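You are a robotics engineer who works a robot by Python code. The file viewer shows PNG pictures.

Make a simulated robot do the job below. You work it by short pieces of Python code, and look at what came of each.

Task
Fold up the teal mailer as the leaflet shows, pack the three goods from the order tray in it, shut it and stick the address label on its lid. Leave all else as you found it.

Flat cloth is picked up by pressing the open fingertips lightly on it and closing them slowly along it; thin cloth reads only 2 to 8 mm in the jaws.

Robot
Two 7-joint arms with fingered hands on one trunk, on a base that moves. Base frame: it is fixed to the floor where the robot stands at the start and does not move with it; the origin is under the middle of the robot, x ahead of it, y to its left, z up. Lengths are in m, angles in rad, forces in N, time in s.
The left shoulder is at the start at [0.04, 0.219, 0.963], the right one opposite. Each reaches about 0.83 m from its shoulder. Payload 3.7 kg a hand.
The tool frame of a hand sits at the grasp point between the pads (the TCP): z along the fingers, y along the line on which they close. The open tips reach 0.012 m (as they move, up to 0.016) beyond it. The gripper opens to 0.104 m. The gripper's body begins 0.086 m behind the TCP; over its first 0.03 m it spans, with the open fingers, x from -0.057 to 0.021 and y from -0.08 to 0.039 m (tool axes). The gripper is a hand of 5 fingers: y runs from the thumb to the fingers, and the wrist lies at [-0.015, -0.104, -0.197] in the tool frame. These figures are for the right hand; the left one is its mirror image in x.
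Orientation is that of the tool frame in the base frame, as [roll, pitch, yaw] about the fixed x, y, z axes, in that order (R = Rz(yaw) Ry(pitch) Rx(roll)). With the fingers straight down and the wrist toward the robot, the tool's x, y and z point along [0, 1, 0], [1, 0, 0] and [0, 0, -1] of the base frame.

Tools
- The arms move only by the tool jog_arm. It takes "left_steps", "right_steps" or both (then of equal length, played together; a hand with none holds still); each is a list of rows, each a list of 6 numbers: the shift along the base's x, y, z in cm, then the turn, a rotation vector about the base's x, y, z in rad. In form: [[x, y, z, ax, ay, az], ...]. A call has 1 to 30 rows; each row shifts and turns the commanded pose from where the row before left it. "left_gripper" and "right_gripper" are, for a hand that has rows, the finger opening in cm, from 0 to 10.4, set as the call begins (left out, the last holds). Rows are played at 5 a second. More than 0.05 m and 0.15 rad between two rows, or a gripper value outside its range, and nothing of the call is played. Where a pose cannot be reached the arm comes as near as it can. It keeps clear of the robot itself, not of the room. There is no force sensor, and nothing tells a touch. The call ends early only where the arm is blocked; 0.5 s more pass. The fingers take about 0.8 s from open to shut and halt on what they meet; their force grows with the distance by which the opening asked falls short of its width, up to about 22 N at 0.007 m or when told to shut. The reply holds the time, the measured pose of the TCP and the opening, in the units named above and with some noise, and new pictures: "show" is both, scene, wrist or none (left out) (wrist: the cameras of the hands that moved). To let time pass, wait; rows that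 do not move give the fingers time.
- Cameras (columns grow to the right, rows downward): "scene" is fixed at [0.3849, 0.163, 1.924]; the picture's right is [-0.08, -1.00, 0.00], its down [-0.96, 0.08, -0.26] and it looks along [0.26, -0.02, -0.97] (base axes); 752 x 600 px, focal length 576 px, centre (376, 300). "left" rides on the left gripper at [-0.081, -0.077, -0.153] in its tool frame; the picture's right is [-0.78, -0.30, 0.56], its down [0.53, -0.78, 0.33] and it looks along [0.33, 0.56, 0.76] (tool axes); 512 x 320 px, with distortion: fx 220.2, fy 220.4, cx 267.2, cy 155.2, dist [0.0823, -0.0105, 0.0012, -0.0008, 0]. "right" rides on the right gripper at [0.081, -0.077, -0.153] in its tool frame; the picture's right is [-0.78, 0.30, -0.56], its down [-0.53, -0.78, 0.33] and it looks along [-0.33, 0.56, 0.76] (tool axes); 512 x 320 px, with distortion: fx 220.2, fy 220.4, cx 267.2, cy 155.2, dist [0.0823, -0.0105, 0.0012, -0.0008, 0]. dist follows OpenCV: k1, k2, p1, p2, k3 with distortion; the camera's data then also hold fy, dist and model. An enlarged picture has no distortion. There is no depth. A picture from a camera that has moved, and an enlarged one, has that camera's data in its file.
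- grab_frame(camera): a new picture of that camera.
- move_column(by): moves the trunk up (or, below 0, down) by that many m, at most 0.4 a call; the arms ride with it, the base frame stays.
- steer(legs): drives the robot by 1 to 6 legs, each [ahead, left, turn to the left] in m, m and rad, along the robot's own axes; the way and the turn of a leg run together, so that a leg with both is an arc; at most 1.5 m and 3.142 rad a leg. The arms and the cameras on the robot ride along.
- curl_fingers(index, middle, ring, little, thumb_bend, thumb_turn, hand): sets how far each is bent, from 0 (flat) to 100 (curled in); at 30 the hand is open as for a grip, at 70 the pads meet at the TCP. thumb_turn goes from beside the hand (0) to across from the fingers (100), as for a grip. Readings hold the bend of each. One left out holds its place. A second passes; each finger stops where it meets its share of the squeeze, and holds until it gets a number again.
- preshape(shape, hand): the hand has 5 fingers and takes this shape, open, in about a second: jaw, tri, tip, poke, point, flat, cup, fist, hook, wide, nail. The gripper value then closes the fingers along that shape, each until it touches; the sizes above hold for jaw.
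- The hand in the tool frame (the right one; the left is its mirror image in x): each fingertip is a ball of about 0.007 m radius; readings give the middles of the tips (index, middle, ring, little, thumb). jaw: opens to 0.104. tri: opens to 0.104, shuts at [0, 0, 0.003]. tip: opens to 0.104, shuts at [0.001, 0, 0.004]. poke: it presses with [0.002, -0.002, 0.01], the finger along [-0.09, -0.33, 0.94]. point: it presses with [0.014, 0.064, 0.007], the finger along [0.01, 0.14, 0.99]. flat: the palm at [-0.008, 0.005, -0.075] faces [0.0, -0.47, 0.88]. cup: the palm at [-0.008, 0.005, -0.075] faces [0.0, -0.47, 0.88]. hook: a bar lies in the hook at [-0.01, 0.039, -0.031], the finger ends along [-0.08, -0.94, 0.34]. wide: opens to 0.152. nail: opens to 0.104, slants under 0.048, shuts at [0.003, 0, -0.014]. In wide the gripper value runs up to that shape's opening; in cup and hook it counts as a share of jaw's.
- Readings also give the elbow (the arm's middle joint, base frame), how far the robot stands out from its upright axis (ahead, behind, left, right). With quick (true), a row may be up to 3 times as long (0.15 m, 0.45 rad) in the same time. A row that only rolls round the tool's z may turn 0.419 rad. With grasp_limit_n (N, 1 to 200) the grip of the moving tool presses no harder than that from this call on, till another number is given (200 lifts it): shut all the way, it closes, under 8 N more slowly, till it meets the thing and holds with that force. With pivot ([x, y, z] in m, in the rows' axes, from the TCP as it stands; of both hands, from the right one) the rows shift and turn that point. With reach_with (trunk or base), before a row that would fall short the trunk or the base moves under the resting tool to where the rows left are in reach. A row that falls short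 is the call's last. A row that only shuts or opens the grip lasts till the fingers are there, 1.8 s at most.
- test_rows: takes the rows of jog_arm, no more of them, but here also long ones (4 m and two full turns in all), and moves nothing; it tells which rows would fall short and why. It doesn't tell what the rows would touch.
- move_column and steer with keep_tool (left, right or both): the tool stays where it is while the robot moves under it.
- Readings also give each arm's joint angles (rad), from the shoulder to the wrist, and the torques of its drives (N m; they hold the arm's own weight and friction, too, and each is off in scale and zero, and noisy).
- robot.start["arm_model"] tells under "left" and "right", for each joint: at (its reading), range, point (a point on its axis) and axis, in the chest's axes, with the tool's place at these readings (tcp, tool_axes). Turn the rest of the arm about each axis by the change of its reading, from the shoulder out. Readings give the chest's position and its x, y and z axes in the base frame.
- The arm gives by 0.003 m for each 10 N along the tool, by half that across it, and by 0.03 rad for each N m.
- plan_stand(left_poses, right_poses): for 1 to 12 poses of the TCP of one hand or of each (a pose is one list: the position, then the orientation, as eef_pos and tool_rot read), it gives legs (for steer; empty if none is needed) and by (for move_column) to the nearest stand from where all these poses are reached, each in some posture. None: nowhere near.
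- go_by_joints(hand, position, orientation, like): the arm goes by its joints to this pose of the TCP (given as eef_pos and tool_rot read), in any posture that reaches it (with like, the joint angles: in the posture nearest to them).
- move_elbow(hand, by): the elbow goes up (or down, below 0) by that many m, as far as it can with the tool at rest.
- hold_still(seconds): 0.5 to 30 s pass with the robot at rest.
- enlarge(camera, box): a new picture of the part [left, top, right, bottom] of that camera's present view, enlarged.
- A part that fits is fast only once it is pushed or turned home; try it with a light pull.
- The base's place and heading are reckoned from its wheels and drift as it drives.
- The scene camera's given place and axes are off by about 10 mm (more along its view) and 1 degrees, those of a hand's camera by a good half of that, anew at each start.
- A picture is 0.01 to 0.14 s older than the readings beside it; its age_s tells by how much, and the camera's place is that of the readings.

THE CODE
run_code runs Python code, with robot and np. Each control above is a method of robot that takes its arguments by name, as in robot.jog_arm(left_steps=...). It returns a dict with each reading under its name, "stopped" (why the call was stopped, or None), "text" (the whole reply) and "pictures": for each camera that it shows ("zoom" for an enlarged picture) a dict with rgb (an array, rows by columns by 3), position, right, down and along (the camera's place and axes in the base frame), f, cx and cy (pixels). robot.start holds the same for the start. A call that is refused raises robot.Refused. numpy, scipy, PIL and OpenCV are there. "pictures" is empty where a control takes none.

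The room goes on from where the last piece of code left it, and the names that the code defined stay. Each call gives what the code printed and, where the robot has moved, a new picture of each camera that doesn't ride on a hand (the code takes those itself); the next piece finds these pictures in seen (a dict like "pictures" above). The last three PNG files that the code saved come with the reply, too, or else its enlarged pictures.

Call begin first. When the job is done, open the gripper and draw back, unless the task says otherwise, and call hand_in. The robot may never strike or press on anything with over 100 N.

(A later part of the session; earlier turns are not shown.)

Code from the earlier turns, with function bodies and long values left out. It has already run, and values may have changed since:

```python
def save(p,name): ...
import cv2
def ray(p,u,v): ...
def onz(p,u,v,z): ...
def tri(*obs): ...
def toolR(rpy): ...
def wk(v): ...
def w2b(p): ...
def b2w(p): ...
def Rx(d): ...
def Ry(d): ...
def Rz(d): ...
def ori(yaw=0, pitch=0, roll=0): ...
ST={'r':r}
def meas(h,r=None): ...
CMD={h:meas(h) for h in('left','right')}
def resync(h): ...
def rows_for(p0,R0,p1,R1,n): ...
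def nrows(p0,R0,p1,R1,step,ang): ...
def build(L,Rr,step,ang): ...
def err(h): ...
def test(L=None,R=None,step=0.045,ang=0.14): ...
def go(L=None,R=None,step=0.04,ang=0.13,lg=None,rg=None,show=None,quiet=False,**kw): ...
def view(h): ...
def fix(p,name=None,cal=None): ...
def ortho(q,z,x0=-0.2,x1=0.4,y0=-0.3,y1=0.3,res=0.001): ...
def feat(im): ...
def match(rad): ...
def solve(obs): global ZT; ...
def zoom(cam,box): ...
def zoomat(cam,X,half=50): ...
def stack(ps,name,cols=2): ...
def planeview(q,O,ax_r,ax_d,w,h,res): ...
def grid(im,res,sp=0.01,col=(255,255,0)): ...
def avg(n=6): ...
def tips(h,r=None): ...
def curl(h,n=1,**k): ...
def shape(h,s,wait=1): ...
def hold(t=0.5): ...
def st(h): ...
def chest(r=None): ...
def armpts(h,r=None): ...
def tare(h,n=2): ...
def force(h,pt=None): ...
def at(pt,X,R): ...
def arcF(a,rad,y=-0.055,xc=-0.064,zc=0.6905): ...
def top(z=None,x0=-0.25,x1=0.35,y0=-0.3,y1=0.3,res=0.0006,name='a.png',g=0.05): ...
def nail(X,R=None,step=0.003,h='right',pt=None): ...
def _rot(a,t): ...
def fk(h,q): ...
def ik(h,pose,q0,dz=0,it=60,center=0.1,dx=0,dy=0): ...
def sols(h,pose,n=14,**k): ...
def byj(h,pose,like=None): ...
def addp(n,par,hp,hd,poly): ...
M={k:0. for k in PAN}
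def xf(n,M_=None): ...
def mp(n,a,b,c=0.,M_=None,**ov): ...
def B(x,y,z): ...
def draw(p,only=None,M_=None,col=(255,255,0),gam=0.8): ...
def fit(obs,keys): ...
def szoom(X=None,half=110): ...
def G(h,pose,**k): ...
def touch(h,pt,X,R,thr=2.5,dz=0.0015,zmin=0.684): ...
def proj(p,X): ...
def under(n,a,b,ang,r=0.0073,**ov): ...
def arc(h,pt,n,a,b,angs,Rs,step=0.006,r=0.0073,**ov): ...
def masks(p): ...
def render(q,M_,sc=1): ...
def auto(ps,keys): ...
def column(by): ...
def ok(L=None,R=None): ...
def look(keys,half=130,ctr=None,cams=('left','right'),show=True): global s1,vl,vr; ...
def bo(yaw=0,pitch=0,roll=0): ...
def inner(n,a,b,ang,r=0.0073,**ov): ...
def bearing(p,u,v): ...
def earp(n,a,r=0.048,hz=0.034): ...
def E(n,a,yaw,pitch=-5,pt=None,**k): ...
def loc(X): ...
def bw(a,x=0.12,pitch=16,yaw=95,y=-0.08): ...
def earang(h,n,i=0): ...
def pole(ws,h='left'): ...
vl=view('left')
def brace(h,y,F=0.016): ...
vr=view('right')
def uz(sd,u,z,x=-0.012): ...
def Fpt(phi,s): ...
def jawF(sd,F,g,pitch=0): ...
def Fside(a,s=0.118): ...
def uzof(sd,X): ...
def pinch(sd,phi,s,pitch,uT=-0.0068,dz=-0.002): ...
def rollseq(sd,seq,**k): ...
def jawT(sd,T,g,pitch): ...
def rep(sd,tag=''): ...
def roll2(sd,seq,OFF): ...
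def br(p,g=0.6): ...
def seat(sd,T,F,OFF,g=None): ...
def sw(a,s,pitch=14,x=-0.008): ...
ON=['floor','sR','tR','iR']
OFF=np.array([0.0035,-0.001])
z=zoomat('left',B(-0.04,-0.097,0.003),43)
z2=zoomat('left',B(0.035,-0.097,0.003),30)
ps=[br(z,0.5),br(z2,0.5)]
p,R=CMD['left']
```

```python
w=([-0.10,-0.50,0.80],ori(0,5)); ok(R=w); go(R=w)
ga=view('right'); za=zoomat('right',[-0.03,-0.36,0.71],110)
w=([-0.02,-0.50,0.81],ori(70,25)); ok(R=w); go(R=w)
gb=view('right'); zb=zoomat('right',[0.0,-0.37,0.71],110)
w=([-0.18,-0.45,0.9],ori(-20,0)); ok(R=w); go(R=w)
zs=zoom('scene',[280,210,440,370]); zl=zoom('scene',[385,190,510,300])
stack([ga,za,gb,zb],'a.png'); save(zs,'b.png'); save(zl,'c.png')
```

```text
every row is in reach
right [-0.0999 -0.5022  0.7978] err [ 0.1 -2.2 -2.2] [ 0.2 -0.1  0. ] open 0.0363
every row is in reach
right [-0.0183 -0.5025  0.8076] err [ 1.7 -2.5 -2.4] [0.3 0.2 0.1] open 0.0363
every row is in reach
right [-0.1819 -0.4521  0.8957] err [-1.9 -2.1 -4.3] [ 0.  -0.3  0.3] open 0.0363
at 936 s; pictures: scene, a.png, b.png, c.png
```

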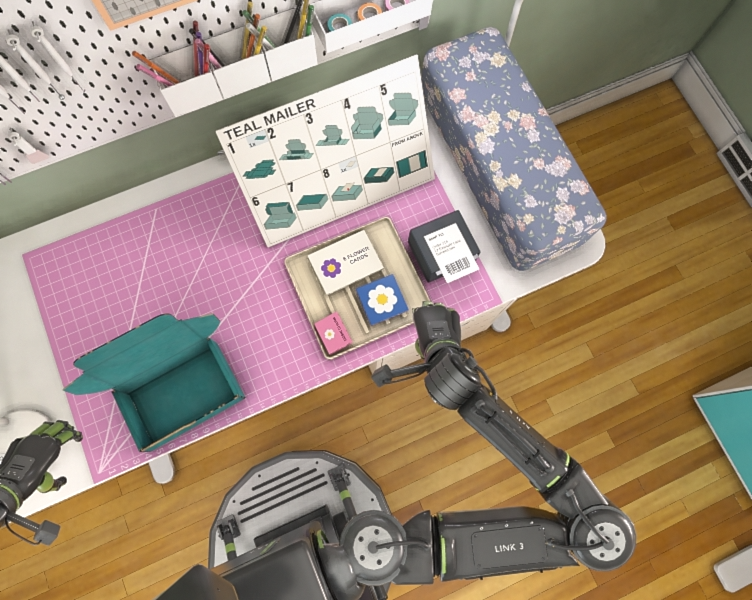

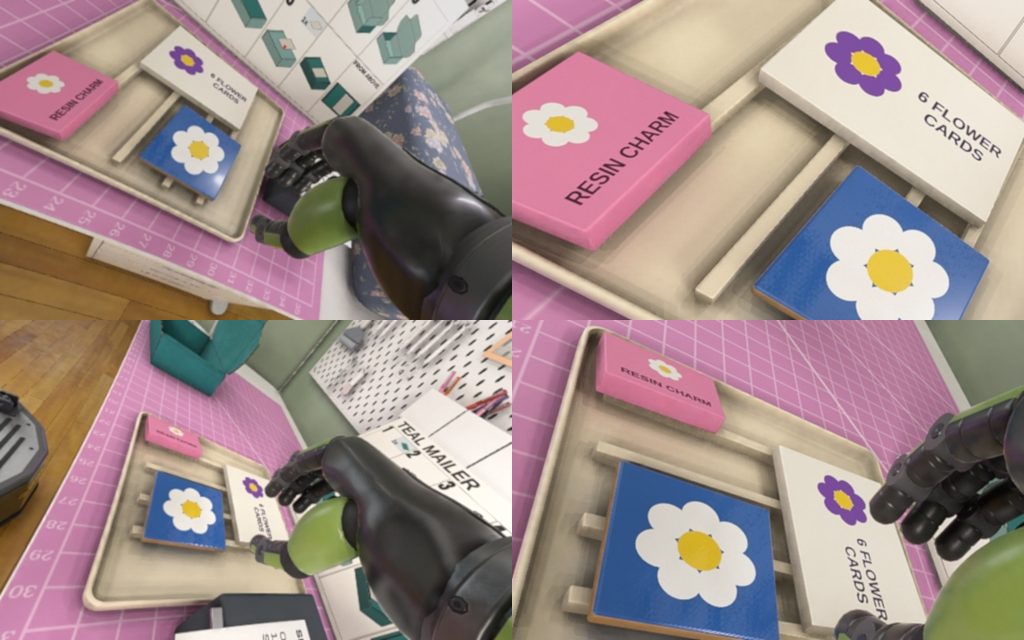

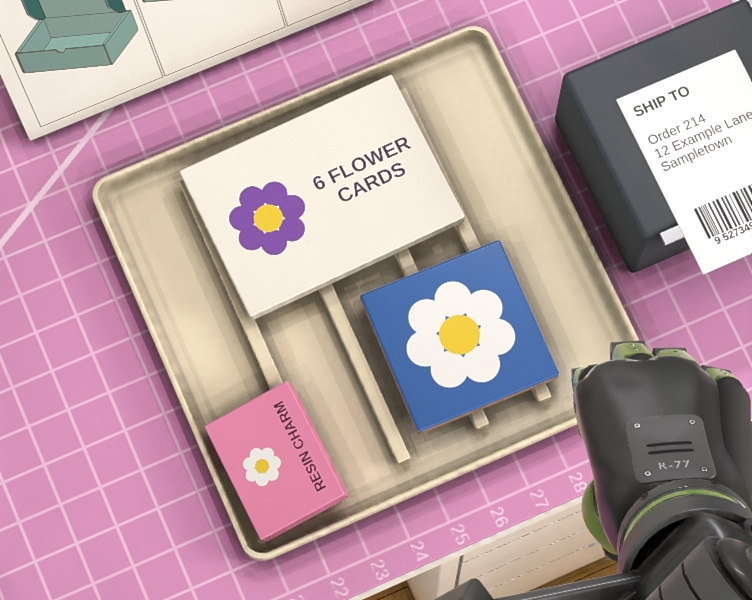

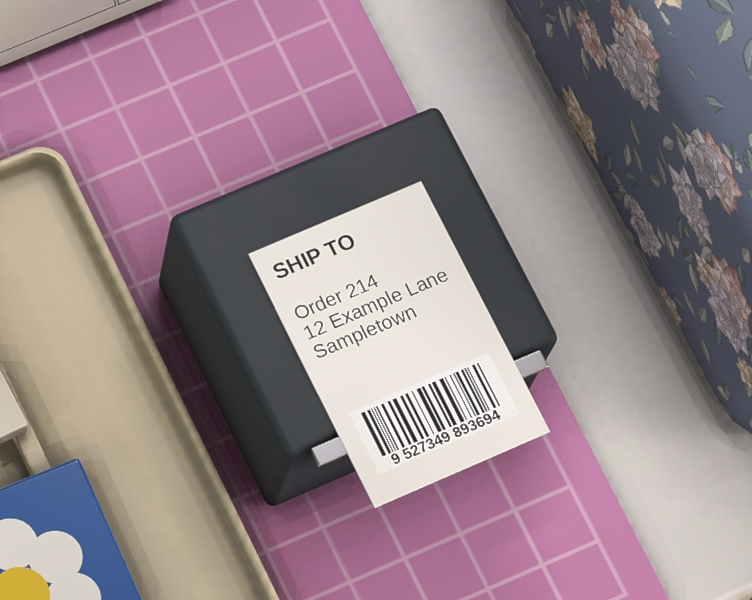

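```python
ZS,GA,GB,ZA,ZB=map(fix,(zs,ga,gb,za,zb))
def T(n,*o):
    X,e=tri(*o); print(n,np.round(X*1000,1),np.round(np.array(e)*1000,1)); return X
ch=[T('charm BR',(ZS,289,381),(ZA,198,112),(ZB,208,88)),T('charm FR',(ZS,347,494),(ZA,73,232),(ZB,84,48)),T('charm BL',(ZS,206,426),(ZA,66,52),(ZB,200,54))]
T('charm FR bottom',(ZA,82,250),(ZB,84,70))
co=[T('coaster BL',(ZS,362,295),(ZA,346,166),(ZB,256,186)),T('coaster FL',(ZS,419,431),(ZA,239,285),(ZB,111,141)),T('coaster BR',(ZS,498,240),(ZA,477,257),(GB,224,229)),T('coaster FR',(ZS,557,377),(GA,211,199),(ZB,81,291))]
T('coaster FR bottom',(ZB,76,299),(GA,210,203))
ca=[T('cards FL',(ZS,251,314),(ZA,248,65),(ZB,263,127)),T('cards FR',(ZS,465,216),(ZA,470,220),(GA,238,129)),T('cards BL',(ZS,181,171),(GA,176,25),(ZB,357,155)),T('cards BR',(ZS,393,75),(GA,257,92))]
T('cards FL bottom',(ZA,248,83),(ZB,260,137))
T('rib end top',(ZS,402,460),(ZA,199,292),(ZB,88,128))
T('tray FL rim',(ZS,254,559),(ZB,76,8)); T('tray FR rim',(GA,235,241),(GB,88,287))
```

```text
charm BR [ -34.9 -336.2  726.1] [1.4 2.1 2.4]
charm FR [-107.  -339.9  721.1] [0.7 2.2 2.6]
charm BL [ -35.  -283.   712.1] [1.1 1.4 0.8]
charm FR bottom [-104.3 -342.4  707.9] [0.2 0.2]
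coaster BL [  -0.9 -395.9  714.5] [0.9 1.  0.1]
coaster FL [ -86.7 -392.8  710.4] [1.  0.4 0.6]
coaster BR [  -1.5 -482.9  711.8] [1.  2.6 2.2]
coaster FR [ -89.6 -479.4  708.8] [1.2 1.1 0.4]
coaster FR bottom [ -90.6 -481.6  704.8] [0.7 0.7]
cards FL [  15.7 -331.6  712.2] [0.3 2.5 2.2]
cards FR [  18.3 -469.3  715.9] [0.4 0.5 0.5]
cards BL [ 107.9 -326.   715.9] [4.1 0.4 4.5]
cards BR [ 118.8 -469.8  709.4] [1.7 1.7]
cards FL bottom [  16.9 -333.8  702.6] [0.2 0.2]
rib end top [ -95.7 -379.6  701.2] [2.7 2.7 0.1]
tray FL rim [-115.1 -277.1  701. ] [0.5 0.5]
tray FR rim [-113.2 -531.8  696. ] [0.1 0.1]
at 936 s; pictures: none, as the robot has not moved
```

```python
def orthog(q,z,x0,x1,y0,y1,res,g=0.01):
    im=ortho(q,z,x0,x1,y0,y1,res); o=im.copy()
    for k in np.arange(-1,1,g):
        v=int(round((x1-k)/res)); u=int(round((y1-k)/res)); c_=(255,0,0) if round(k/g)%5==0 else (255,255,0)
        cv2.line(o,(0,v),(o.shape[1],v),c_,1); cv2.line(o,(u,0),(u,o.shape[0]),c_,1)
    im=cv2.addWeighted(im,0.78,o,0.22,0)
    for k in np.arange(-1,1,g*5):
        v=int(round((x1-k)/res)); u=int(round((y1-k)/res)); cv2.putText(im,'%d'%round(k*1000),(2,v-2),0,0.45,(0,0,0),1); cv2.putText(im,'%d'%round(k*1000),(u+2,12),0,0.45,(0,0,0),1)
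    return im
stack([orthog(ZS,0.704,-0.13,0.15,-0.55,-0.27,0.0004),orthog(GA,0.704,-0.13,0.15,-0.55,-0.27,0.0004)],'a.png')
w=([-0.10,-0.22,0.86],ori(15,0)); ok(R=w); go(R=w)
go(L=([-0.10,0.02,0.90],ori(-65,35)))
ims=[]
for s_,g in (('wide',13.8),('wide',9.8),('tri',8.7)):
    shape('right',s_,1.5); go(R=(None,None),rg=g,quiet=True); hold(1.5); print(ST['r']['right_opening'],ST['r']['right_fingertips'])
    pr,Rr=meas('right'); q=fix(zoomat('left',pr+[0,0,0.035],100))
    ims.append(grid((255*(planeview(q,pr+Rr@[0,0,-0.04],-Rr[:,1],Rr[:,2],0.21,0.12,0.0003)/255.)**0.6).astype(np.uint8),0.0003))
stack(ims,'b.png')
```

```text
every row is in reach
right [-0.104  -0.2201  0.8571] err [-4.  -0.1 -2.9] [ 0.   0.  -0.2] open 0.0363
left [-0.0974  0.0231  0.9015] err [2.6 3.1 1.5] [-0.  -0.   0.4] open 0.0597
right wide [14.0, 16.0, 13.0, 0.0, 0.0, 100.0] [[0.0063, 0.0814, -0.0141], [-0.0111, 0.0835, -0.013], [-0.0275, 0.0825, -0.0168], [-0.046, 0.077, -0.0388], [-0.0003, -0.0839, -0.0147]]
0.1397 [[0.0056, 0.0752, -0.009], [-0.0108, 0.0766, -0.0074], [-0.0269, 0.0756, -0.0106], [-0.0448, 0.0728, -0.032], [-0.0003, -0.0769, -0.0097]]
right wide [14.0, 16.0, 13.0, 0.0, 0.0, 100.0] [[0.0061, 0.0828, -0.0143], [-0.0106, 0.0834, -0.0141], [-0.0269, 0.0835, -0.0172], [-0.0461, 0.0784, -0.0379], [-0.0008, -0.0847, -0.0146]]
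0.0967 [[0.0058, 0.0557, 0.0041], [-0.0109, 0.0568, 0.0041], [-0.0272, 0.0573, 0.0003], [-0.0429, 0.0554, -0.0184], [-0.0004, -0.0569, 0.0022]]
right tri [31.0, 30.0, 95.0, 96.0, 30.0, 97.0] [[0.0094, 0.0581, 0.0032], [-0.0092, 0.0591, 0.004], [-0.0252, -0.0074, -0.0552], [-0.0375, -0.0093, -0.0606], [0.0005, -0.0599, 0.0015]]
0.0864 [[0.0079, 0.0501, 0.0035], [-0.0088, 0.0504, 0.0035], [-0.0252, -0.0074, -0.0552], [-0.0375, -0.0093, -0.0606], [0.0002, -0.0515, 0.0028]]
at 956 s; pictures: scene, a.png, b.png
```

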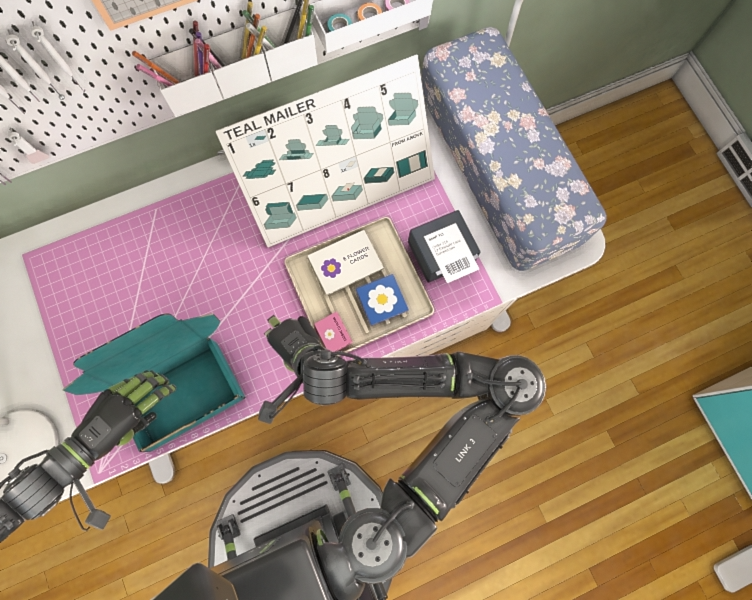

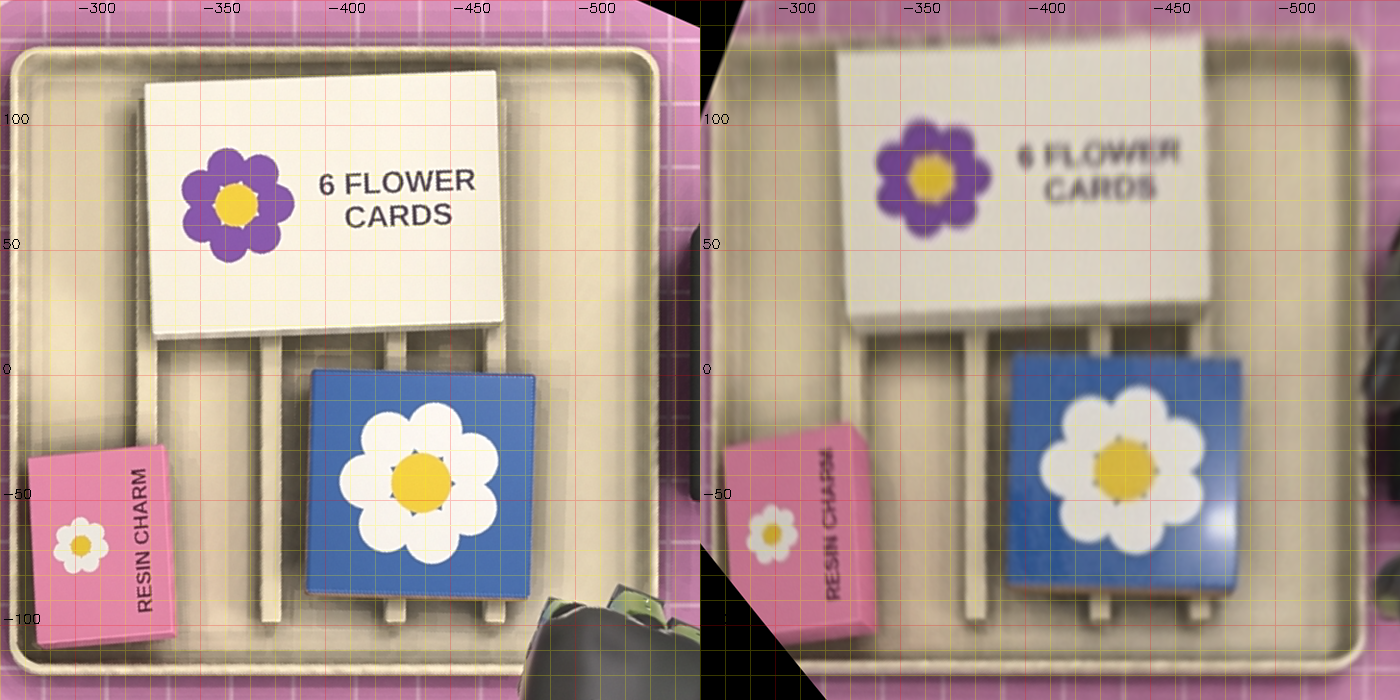

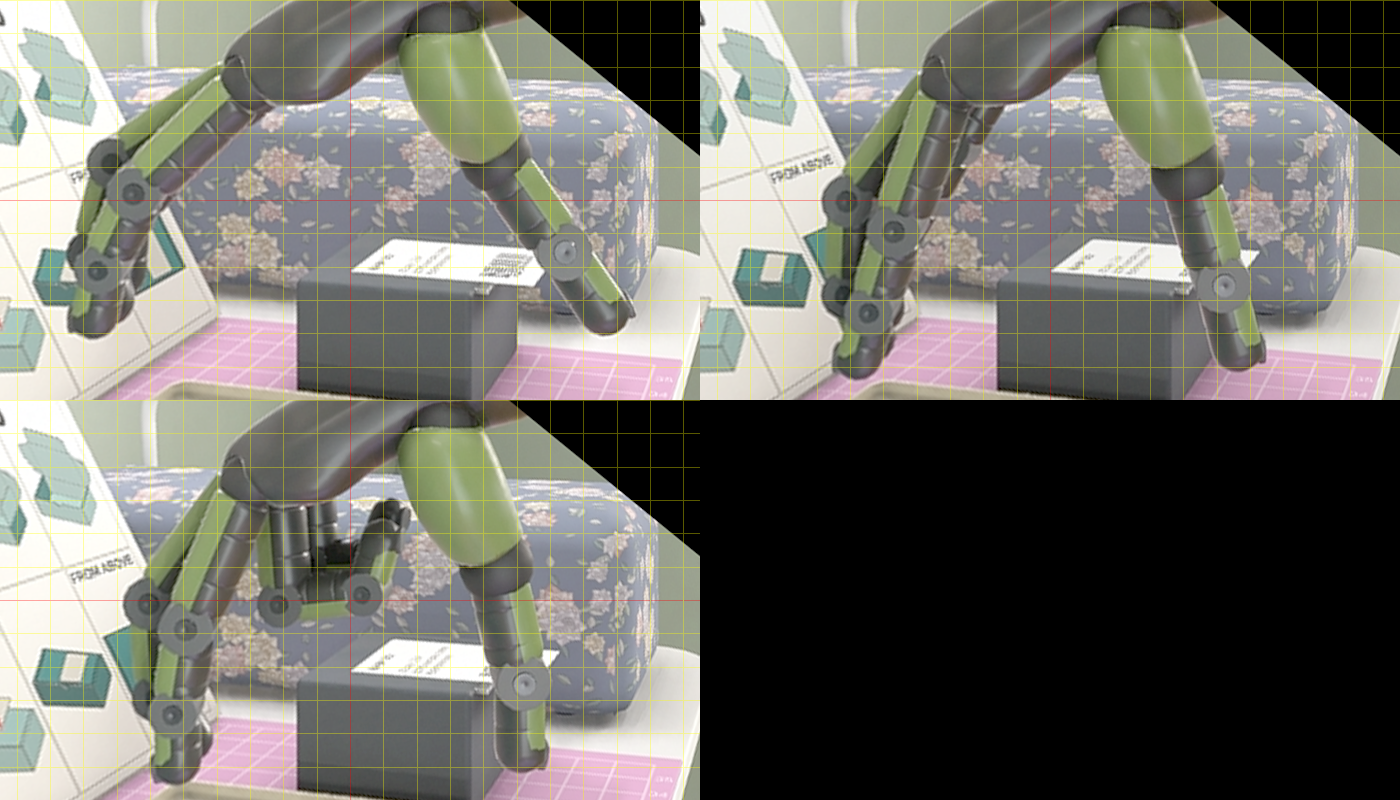

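```python
import inspect
print(M)
print(meas('left'),meas('right'))
s=robot.grab_frame(camera='scene')
from PIL import Image
Image.fromarray(s['pictures']['scene']['rgb']).resize((1504,1200),Image.LANCZOS).save('a.png')
print(s['text'][:1500])
```

```text
{'floor': 0.0, 'front': 88, 'back': 86.38810631595959, 'lid': -2.367658244621455, 'tuck': 0.0, 'feL': 90, 'beL': 90, 'wL': 0.0, 'sL': 90, 'tL': 90, 'iL': 90, 'feR': 90, 'beR': 90, 'wR': 9.38304001961474, 'sR': 90, 'tR': 90, 'iR': 90, 'x': -0.06417233554362095, 'y': 0.027490749284035193, 'yaw': 5.953233085414057, 'z': 0, 'px': 0, 'py': 0}
(array([-0.0976,  0.0231,  0.9015]), array([[ 0.9044,  0.3507,  0.2432],
       [ 0.4268, -0.7405, -0.5192],
       [-0.002 ,  0.5734, -0.8193]])) (array([-0.1041, -0.2199,  0.8568]), array([[-0.2562,  0.9666, -0.0013],
       [ 0.9666,  0.2562,  0.0027],
       [ 0.003 , -0.0006, -1.    ]]))
taken
at 956 s; pictures: a.png
```

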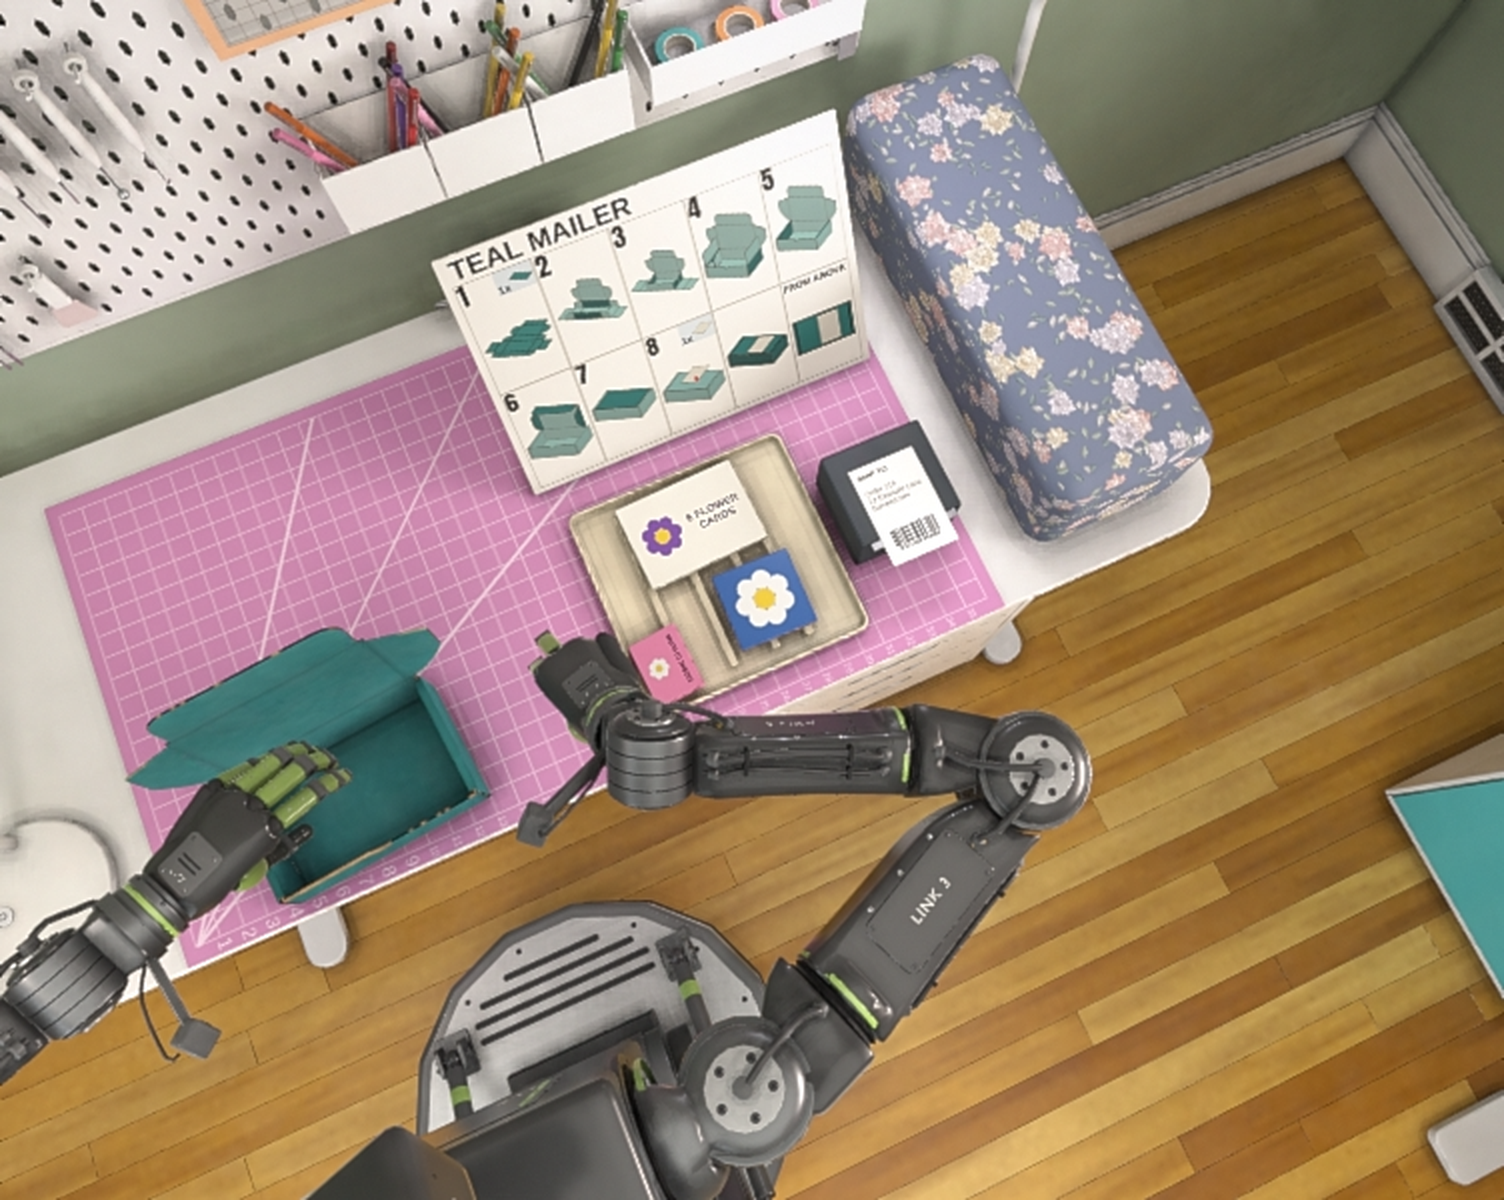

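```python
p1=zoom('scene',[245,170,345,250]); p2=zoom('scene',[325,135,435,215]); p3=zoom('scene',[280,205,490,365])
Image.fromarray(p1['rgb']).save('a.png');Image.fromarray(p2['rgb']).save('b.png');Image.fromarray(p3['rgb']).save('c.png')
```

```text
at 956 s; pictures: a.png, b.png, c.png
```

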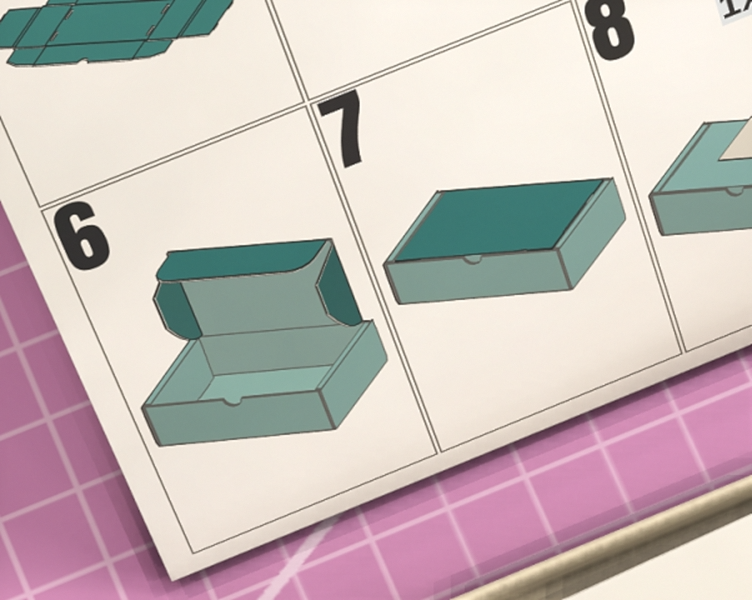

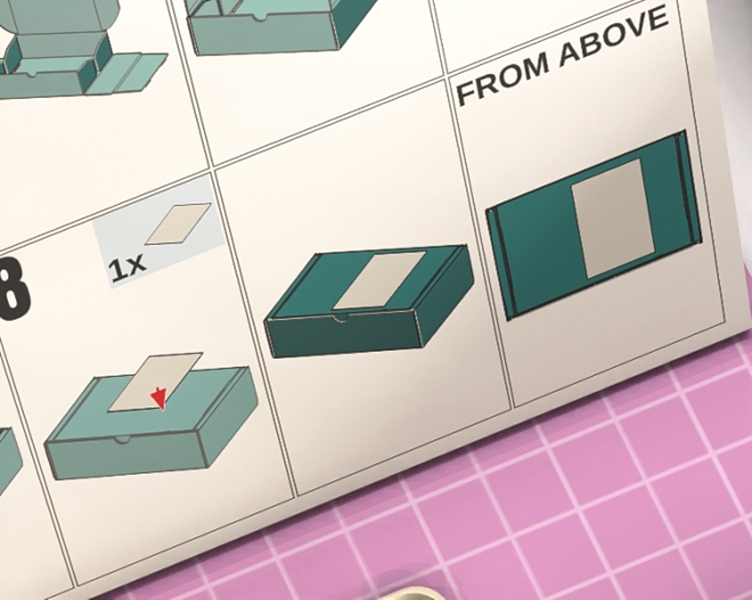

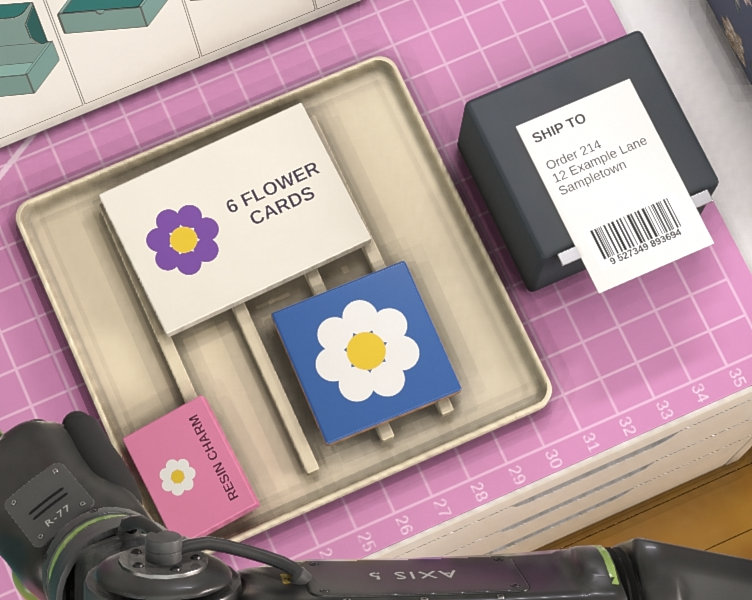

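```python
Lp=(np.array([-0.14,0.20,0.88]),ori(-50,10))
print('wrist',Lp[0]+Lp[1]@np.array([0.015,-0.104,-0.197]))
Rp=(np.array([0.066,-0.397,0.79]),ori(2,0))
print(test(L=Lp,R=[((-0.02,-0.33,0.86),ori(5,0)),Rp]))
ok(L=Lp,R=[((-0.02,-0.33,0.86),ori(5,0)),Rp])
go(L=Lp)
shape('right','wide',1)
go(R=[((-0.02,-0.33,0.86),ori(5,0)),Rp],rg=10.8); hold(1)
print(tips('right'))
vr=view('right'); zr=zoomat('right',(0.04,-0.40,0.712),110); vl=view('left')
stack([vr,vl],'a.png'); save(zr,'b.png')
```

```text
wrist [-0.2163  0.3143  1.0559]
every row is in reach
{'stopped': None, 'text': 'every row is in reach\nleft fingertips at the last pose, as now bent (base frame): [[0.427, 0.652, 0.885], [0.436, 0.666, 0.885], [0.444, 0.68, 0.889], [0.449, 0.695, 0.899], [0.367, 0.694, 0.872]]\nright fingertips at the last pose, as now bent (base frame): [[0.834, 0.205, 0.783], [0.842, 0.189, 0.783], [0.793, 0.153, 0.842], [0.796, 0.141, 0.848], [0.742, 0.16, 0.784]]', 'every row is in reach': '', 'left fingertips at the last pose, as now bent (base frame)': [[0.427, 0.652, 0.885], [0.436, 0.666, 0.885], [0.444, 0.68, 0.889], [0.449, 0.695, 0.899], [0.367, 0.694, 0.872]], 'right fingertips at the last pose, as now bent (base frame)': [[0.834, 0.205, 0.783], [0.842, 0.189, 0.783], [0.793, 0.153, 0.842], [0.796, 0.141, 0.848], [0.742, 0.16, 0.784]], 'pictures': {}}
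every row is in reach
left [-0.1405  0.2025  0.8817] err [-0.5  2.5  1.7] [-0.  -0.2  0.2] open 0.0598
right wide [14.0, 16.0, 13.0, 1.0, 0.0, 100.0] [[0.0055, 0.0821, -0.0141], [-0.0111, 0.0828, -0.0132], [-0.0274, 0.0831, -0.0167], [-0.0454, 0.0762, -0.035], [-0.0003, -0.0839, -0.015]]
right [ 0.0665 -0.3977  0.7858] err [ 0.5 -0.7 -4.2] [0.3 0.1 0. ] open 0.107
[[ 0.1221 -0.3903  0.7834]
 [ 0.1268 -0.4071  0.783 ]
 [ 0.1275 -0.4239  0.7871]
 [ 0.124  -0.4391  0.8053]
 [ 0.004  -0.4005  0.7857]]
at 963 s; pictures: scene, a.png, b.png
```

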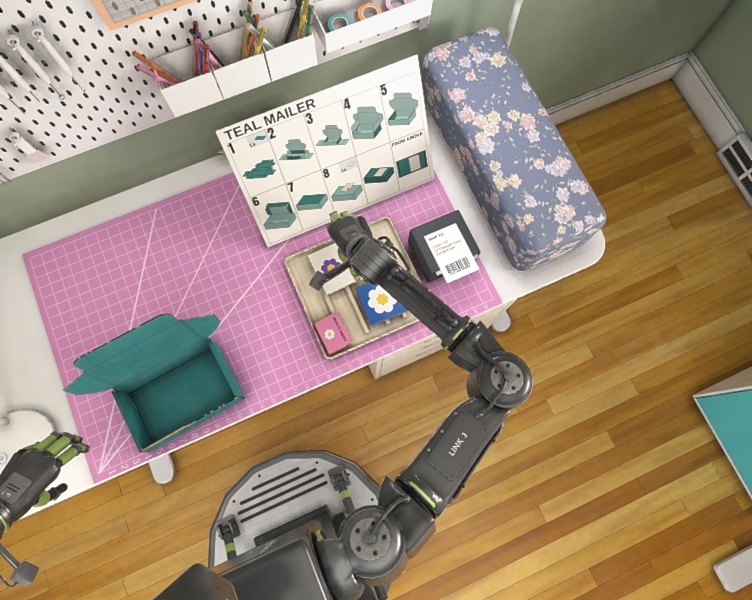

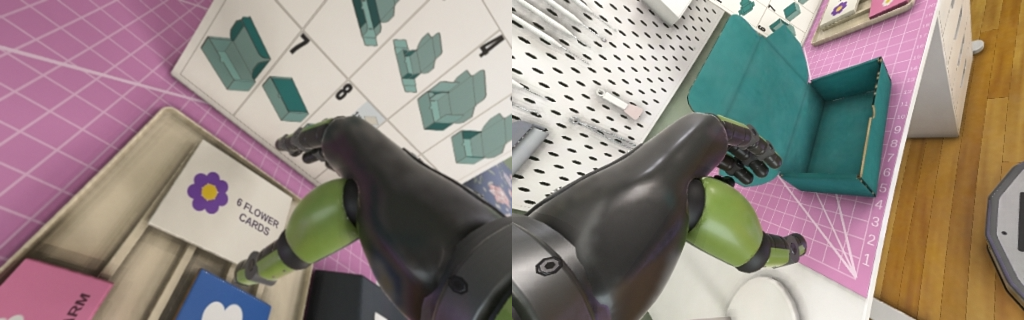

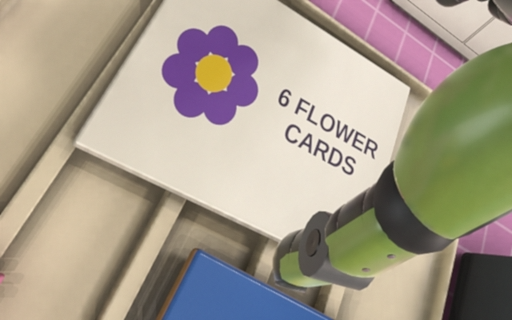

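```python
import cv2
def rect(c,lx,ly,yaw,z):
    a=np.radians(yaw); Rr=np.array([[np.cos(a),-np.sin(a)],[np.sin(a),np.cos(a)]])
    return np.array([[*(np.array(c[:2])+Rr@np.array([sx*lx/2,sy*ly/2])),z] for sx,sy in[(-1,-1),(-1,1),(1,1),(1,-1)]])
def ov(p,polys=(),pts=(),k=2):
    q=fix(p); im=cv2.resize(np.ascontiguousarray(p['rgb']),None,fx=k,fy=k,interpolation=cv2.INTER_CUBIC)
    for P in polys:
        P=np.array(P,float); S=np.concatenate([np.linspace(P[i],P[(i+1)%len(P)],8) for i in range(len(P))])
        u=(proj(q,S)+0.5)*k-0.5; cv2.polylines(im,[np.round(u*8).astype(np.int32)],False,(255,0,0),1,cv2.LINE_AA,3)
    for X in pts:
        u=(proj(q,np.array(X,float))[0]+0.5)*k-0.5; cv2.circle(im,(int(round(u[0])),int(round(u[1]))),3,(0,255,255),-1)
    return im
def sv(im,n): Image.fromarray(im).save(n)
go(R=((0.069,-0.394,0.742),None),step=0.02); hold(0.5)
tp=tips('right'); print(tp)
cards=rect((0.066,-0.400),0.098,0.139,2,0.714); coast=rect((-0.044,-0.438),0.088,0.088,-1.5,0.711)
zr=zoomat('right',(0.04,-0.40,0.712),100)
sv(ov(zr,[cards,coast],list(tp)+[[tp[4][0],tp[4][1],0.712]]),'a.png')
```

```text
right [ 0.0685 -0.3953  0.738 ] err [-0.5 -1.3 -4. ] [ 0.1 -0.   0.1] open 0.107
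[[ 0.1252 -0.3874  0.7354]
 [ 0.1299 -0.4042  0.735 ]
 [ 0.1306 -0.421   0.7391]
 [ 0.1262 -0.4361  0.7567]
 [ 0.0072 -0.3976  0.7377]]
at 964 s; pictures: scene, a.png
```

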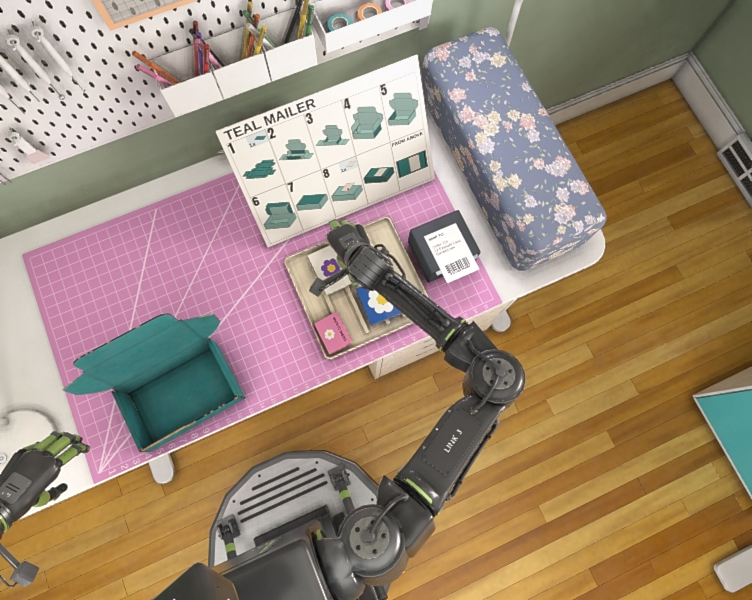

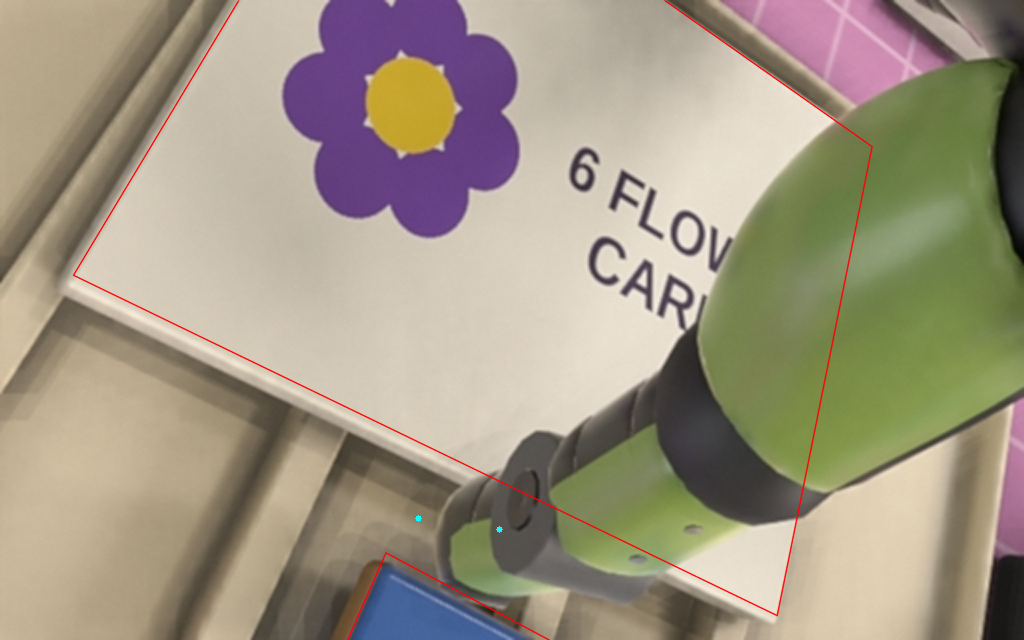

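```python
go(R=((0.0685,-0.394,0.730),None),step=0.01); tare('right')
for z in (0.725,0.721,0.718):
    go(R=((0.0685,-0.394,z),None),step=0.004,quiet=True); F=force('right'); print(z,meas('right')[0],F)
    if F[2]>4: break
tp=tips('right'); print(tp)
zr=zoomat('right',(0.04,-0.40,0.712),100)
sv(ov(zr,[cards,coast],list(tp)),'a.png'); save(szoom(np.array([0.05,-0.40,0.71]),70),'b.png')
```

```text
right [ 0.0685 -0.3955  0.7259] err [ 0.  -1.5 -4.1] [ 0.1 -0.1  0.1] open 0.107
0.725 [ 0.0676 -0.3938  0.7225] [ 0.1062 -0.2879 -0.0724]
0.721 [ 0.0683 -0.3949  0.7169] [-0.6105  0.1216  0.7205]
0.718 [ 0.0678 -0.3947  0.7151] [-0.2284 -0.3368  1.4369]
[[ 0.1268 -0.3864  0.7124]
 [ 0.1294 -0.4037  0.7138]
 [ 0.1299 -0.4206  0.7162]
 [ 0.1265 -0.4356  0.7342]
 [ 0.0065 -0.3971  0.7146]]
at 968 s; pictures: scene, a.png, b.png
```

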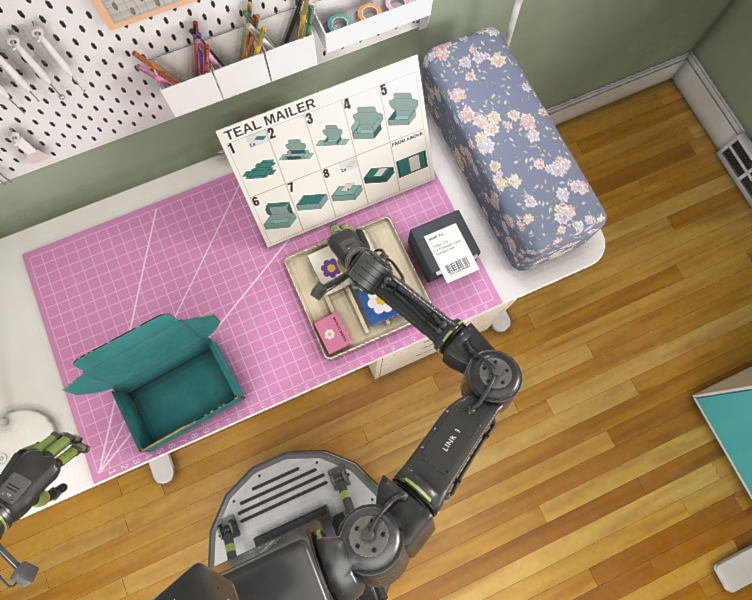

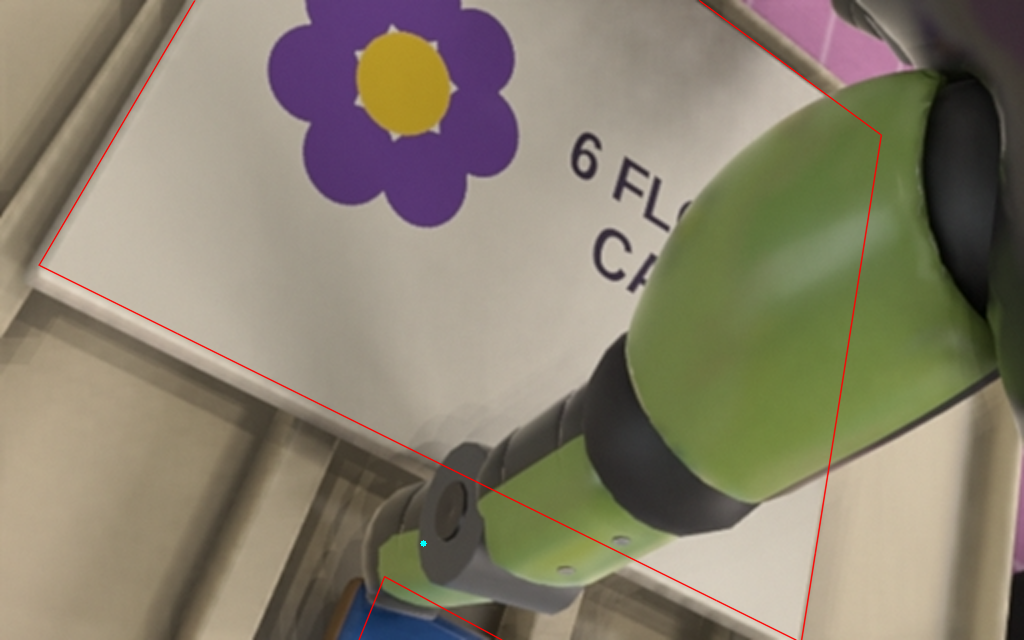

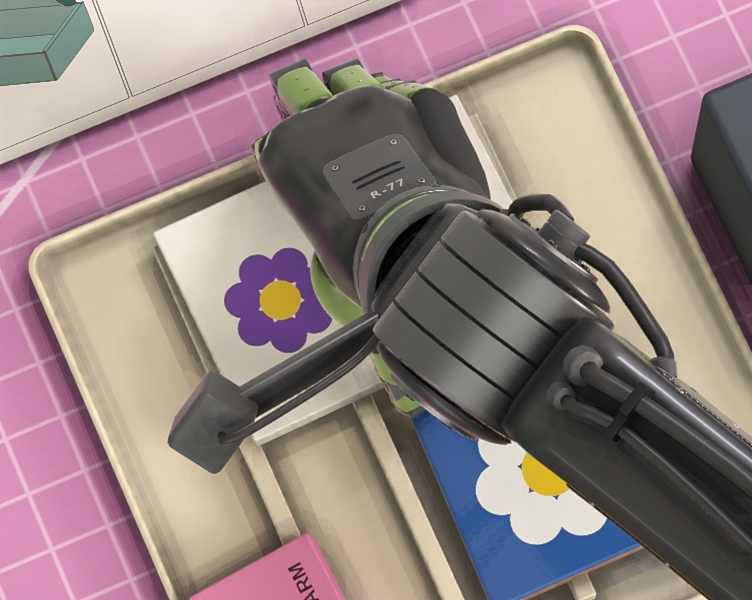

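```python
go(R=((0.0675,-0.394,0.718),None),rg=10.2); hold(0.5); print(tips('right'),force('right'))
go(R=((0.0665,-0.394,0.7165),None)); print(tips('right'),force('right'))
go(R=((0.066,-0.394,0.7165),None),rg=8.8,grasp_limit_n=14); hold(0.7); print(tips('right'),force('right'),ST['r']['right_opening'])
go(R=((0.066,-0.394,0.733),None),step=0.005); hold(0.5); print(tips('right'),force('right'),ST['r']['right_opening'])
zr=zoomat('right',(0.04,-0.40,0.725),130)
sv(ov(zr,[],[]),'a.png'); save(szoom(np.array([0.05,-0.40,0.71]),70),'b.png')
```

```text
right [ 0.0679 -0.3954  0.7156] err [ 0.4 -1.4 -2.4] [ 0.1 -0.3  0.1] open 0.0946
[[ 0.123  -0.388   0.7118]
 [ 0.1256 -0.4047  0.712 ]
 [ 0.1244 -0.4229  0.7158]
 [ 0.1197 -0.4368  0.7307]
 [ 0.009  -0.3976  0.7131]] [ 2.0469 -0.035   2.5849]
right [ 0.0667 -0.3945  0.7156] err [ 0.2 -0.5 -0.9] [-0.1 -0.5 -0. ] open 0.0974
[[ 0.121  -0.3874  0.7119]
 [ 0.125  -0.4032  0.7134]
 [ 0.1235 -0.422   0.716 ]
 [ 0.1188 -0.4358  0.731 ]
 [ 0.0079 -0.3965  0.7126]] [ 1.1185 -0.575   3.9558]
right [ 0.0667 -0.3945  0.7159] err [ 0.7 -0.5 -0.6] [ 0.  -0.5  0.1] open 0.095
[[ 0.1223 -0.3863  0.7117]
 [ 0.1251 -0.4032  0.7136]
 [ 0.1237 -0.4219  0.7162]
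 [ 0.1189 -0.4358  0.7311]
 [ 0.012  -0.3961  0.7121]] [ 2.7835 -0.0463  4.4159] 0.0949
right [ 0.066  -0.3962  0.7305] err [-0.  -2.2 -2.5] [ 0.1 -0.1  0. ] open 0.0933
[[ 0.1181 -0.3885  0.7266]
 [ 0.1195 -0.4044  0.7251]
 [ 0.1203 -0.4221  0.7282]
 [ 0.117  -0.4373  0.7445]
 [ 0.0107 -0.399   0.7271]] [-0.5698 -0.2108  0.1815] 0.0933
at 974 s; pictures: scene, a.png, b.png
```

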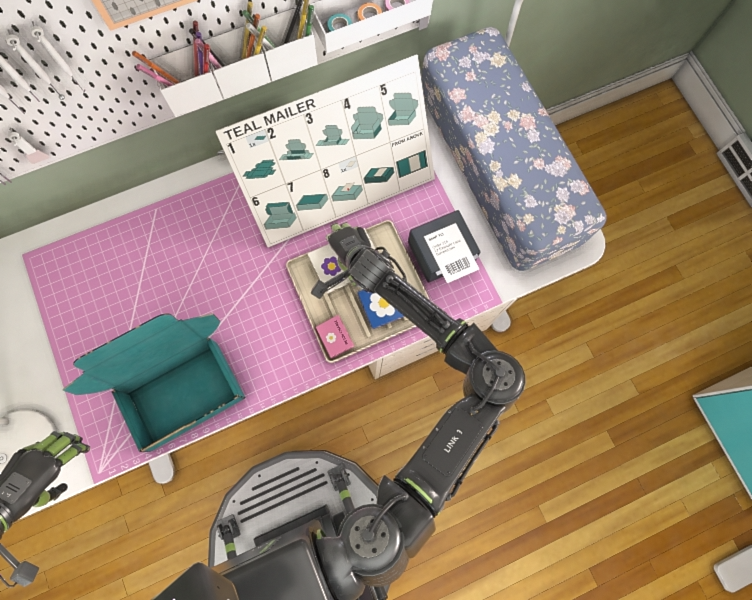

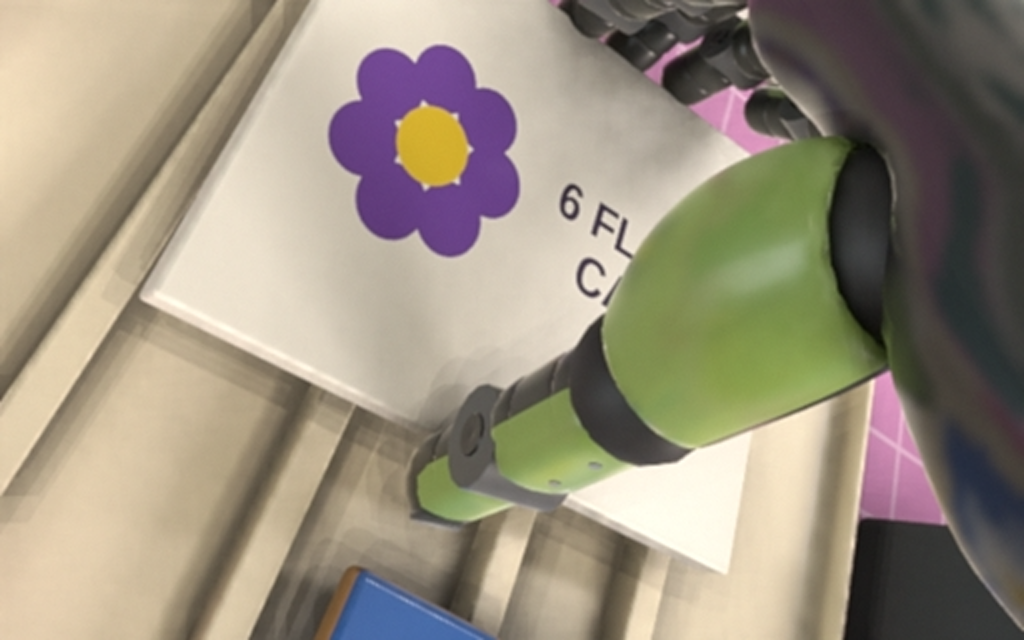

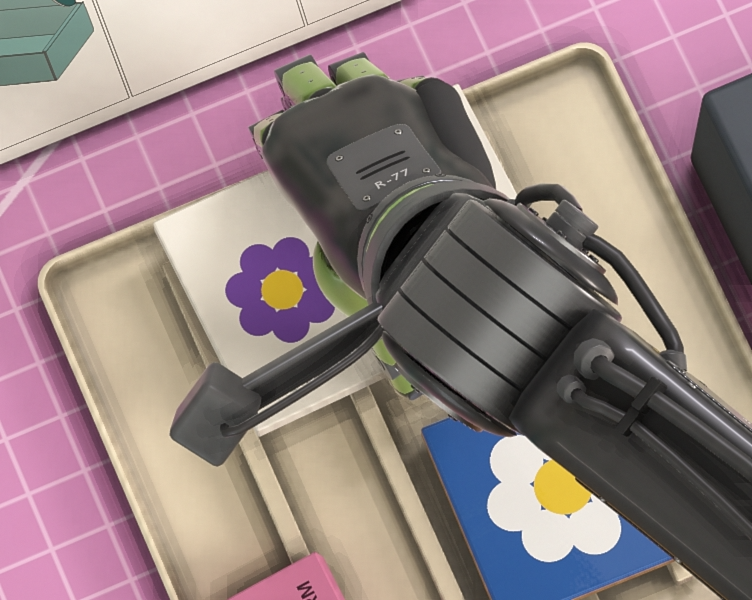

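```python
go(R=((0.06,-0.39,0.76),None),step=0.008); hold(0.5); print(tips('right'),ST['r']['right_opening'])
zr=view('right'); 
p,R=meas('right')
cards2=rect((0.0645,-0.4005),0.098,0.139,2,0.714)+ (p-np.array([0.0667,-0.3945,0.7159]))
sv(ov(zr,[cards2],list(tips('right'))),'a.png')
zl2=zoomat('left',(0.06,-0.39,0.76),30); save(zl2,'b.png')
```

```text
right [ 0.0604 -0.392   0.7564] err [ 0.4 -2.  -3.6] [ 0.1 -0.1  0. ] open 0.0948
[[ 0.1139 -0.3838  0.7522]
 [ 0.1152 -0.4005  0.7518]
 [ 0.1157 -0.4167  0.7551]
 [ 0.1127 -0.4333  0.7712]
 [ 0.004  -0.3939  0.7531]] 0.0948
at 975 s; pictures: scene, a.png, b.png
```

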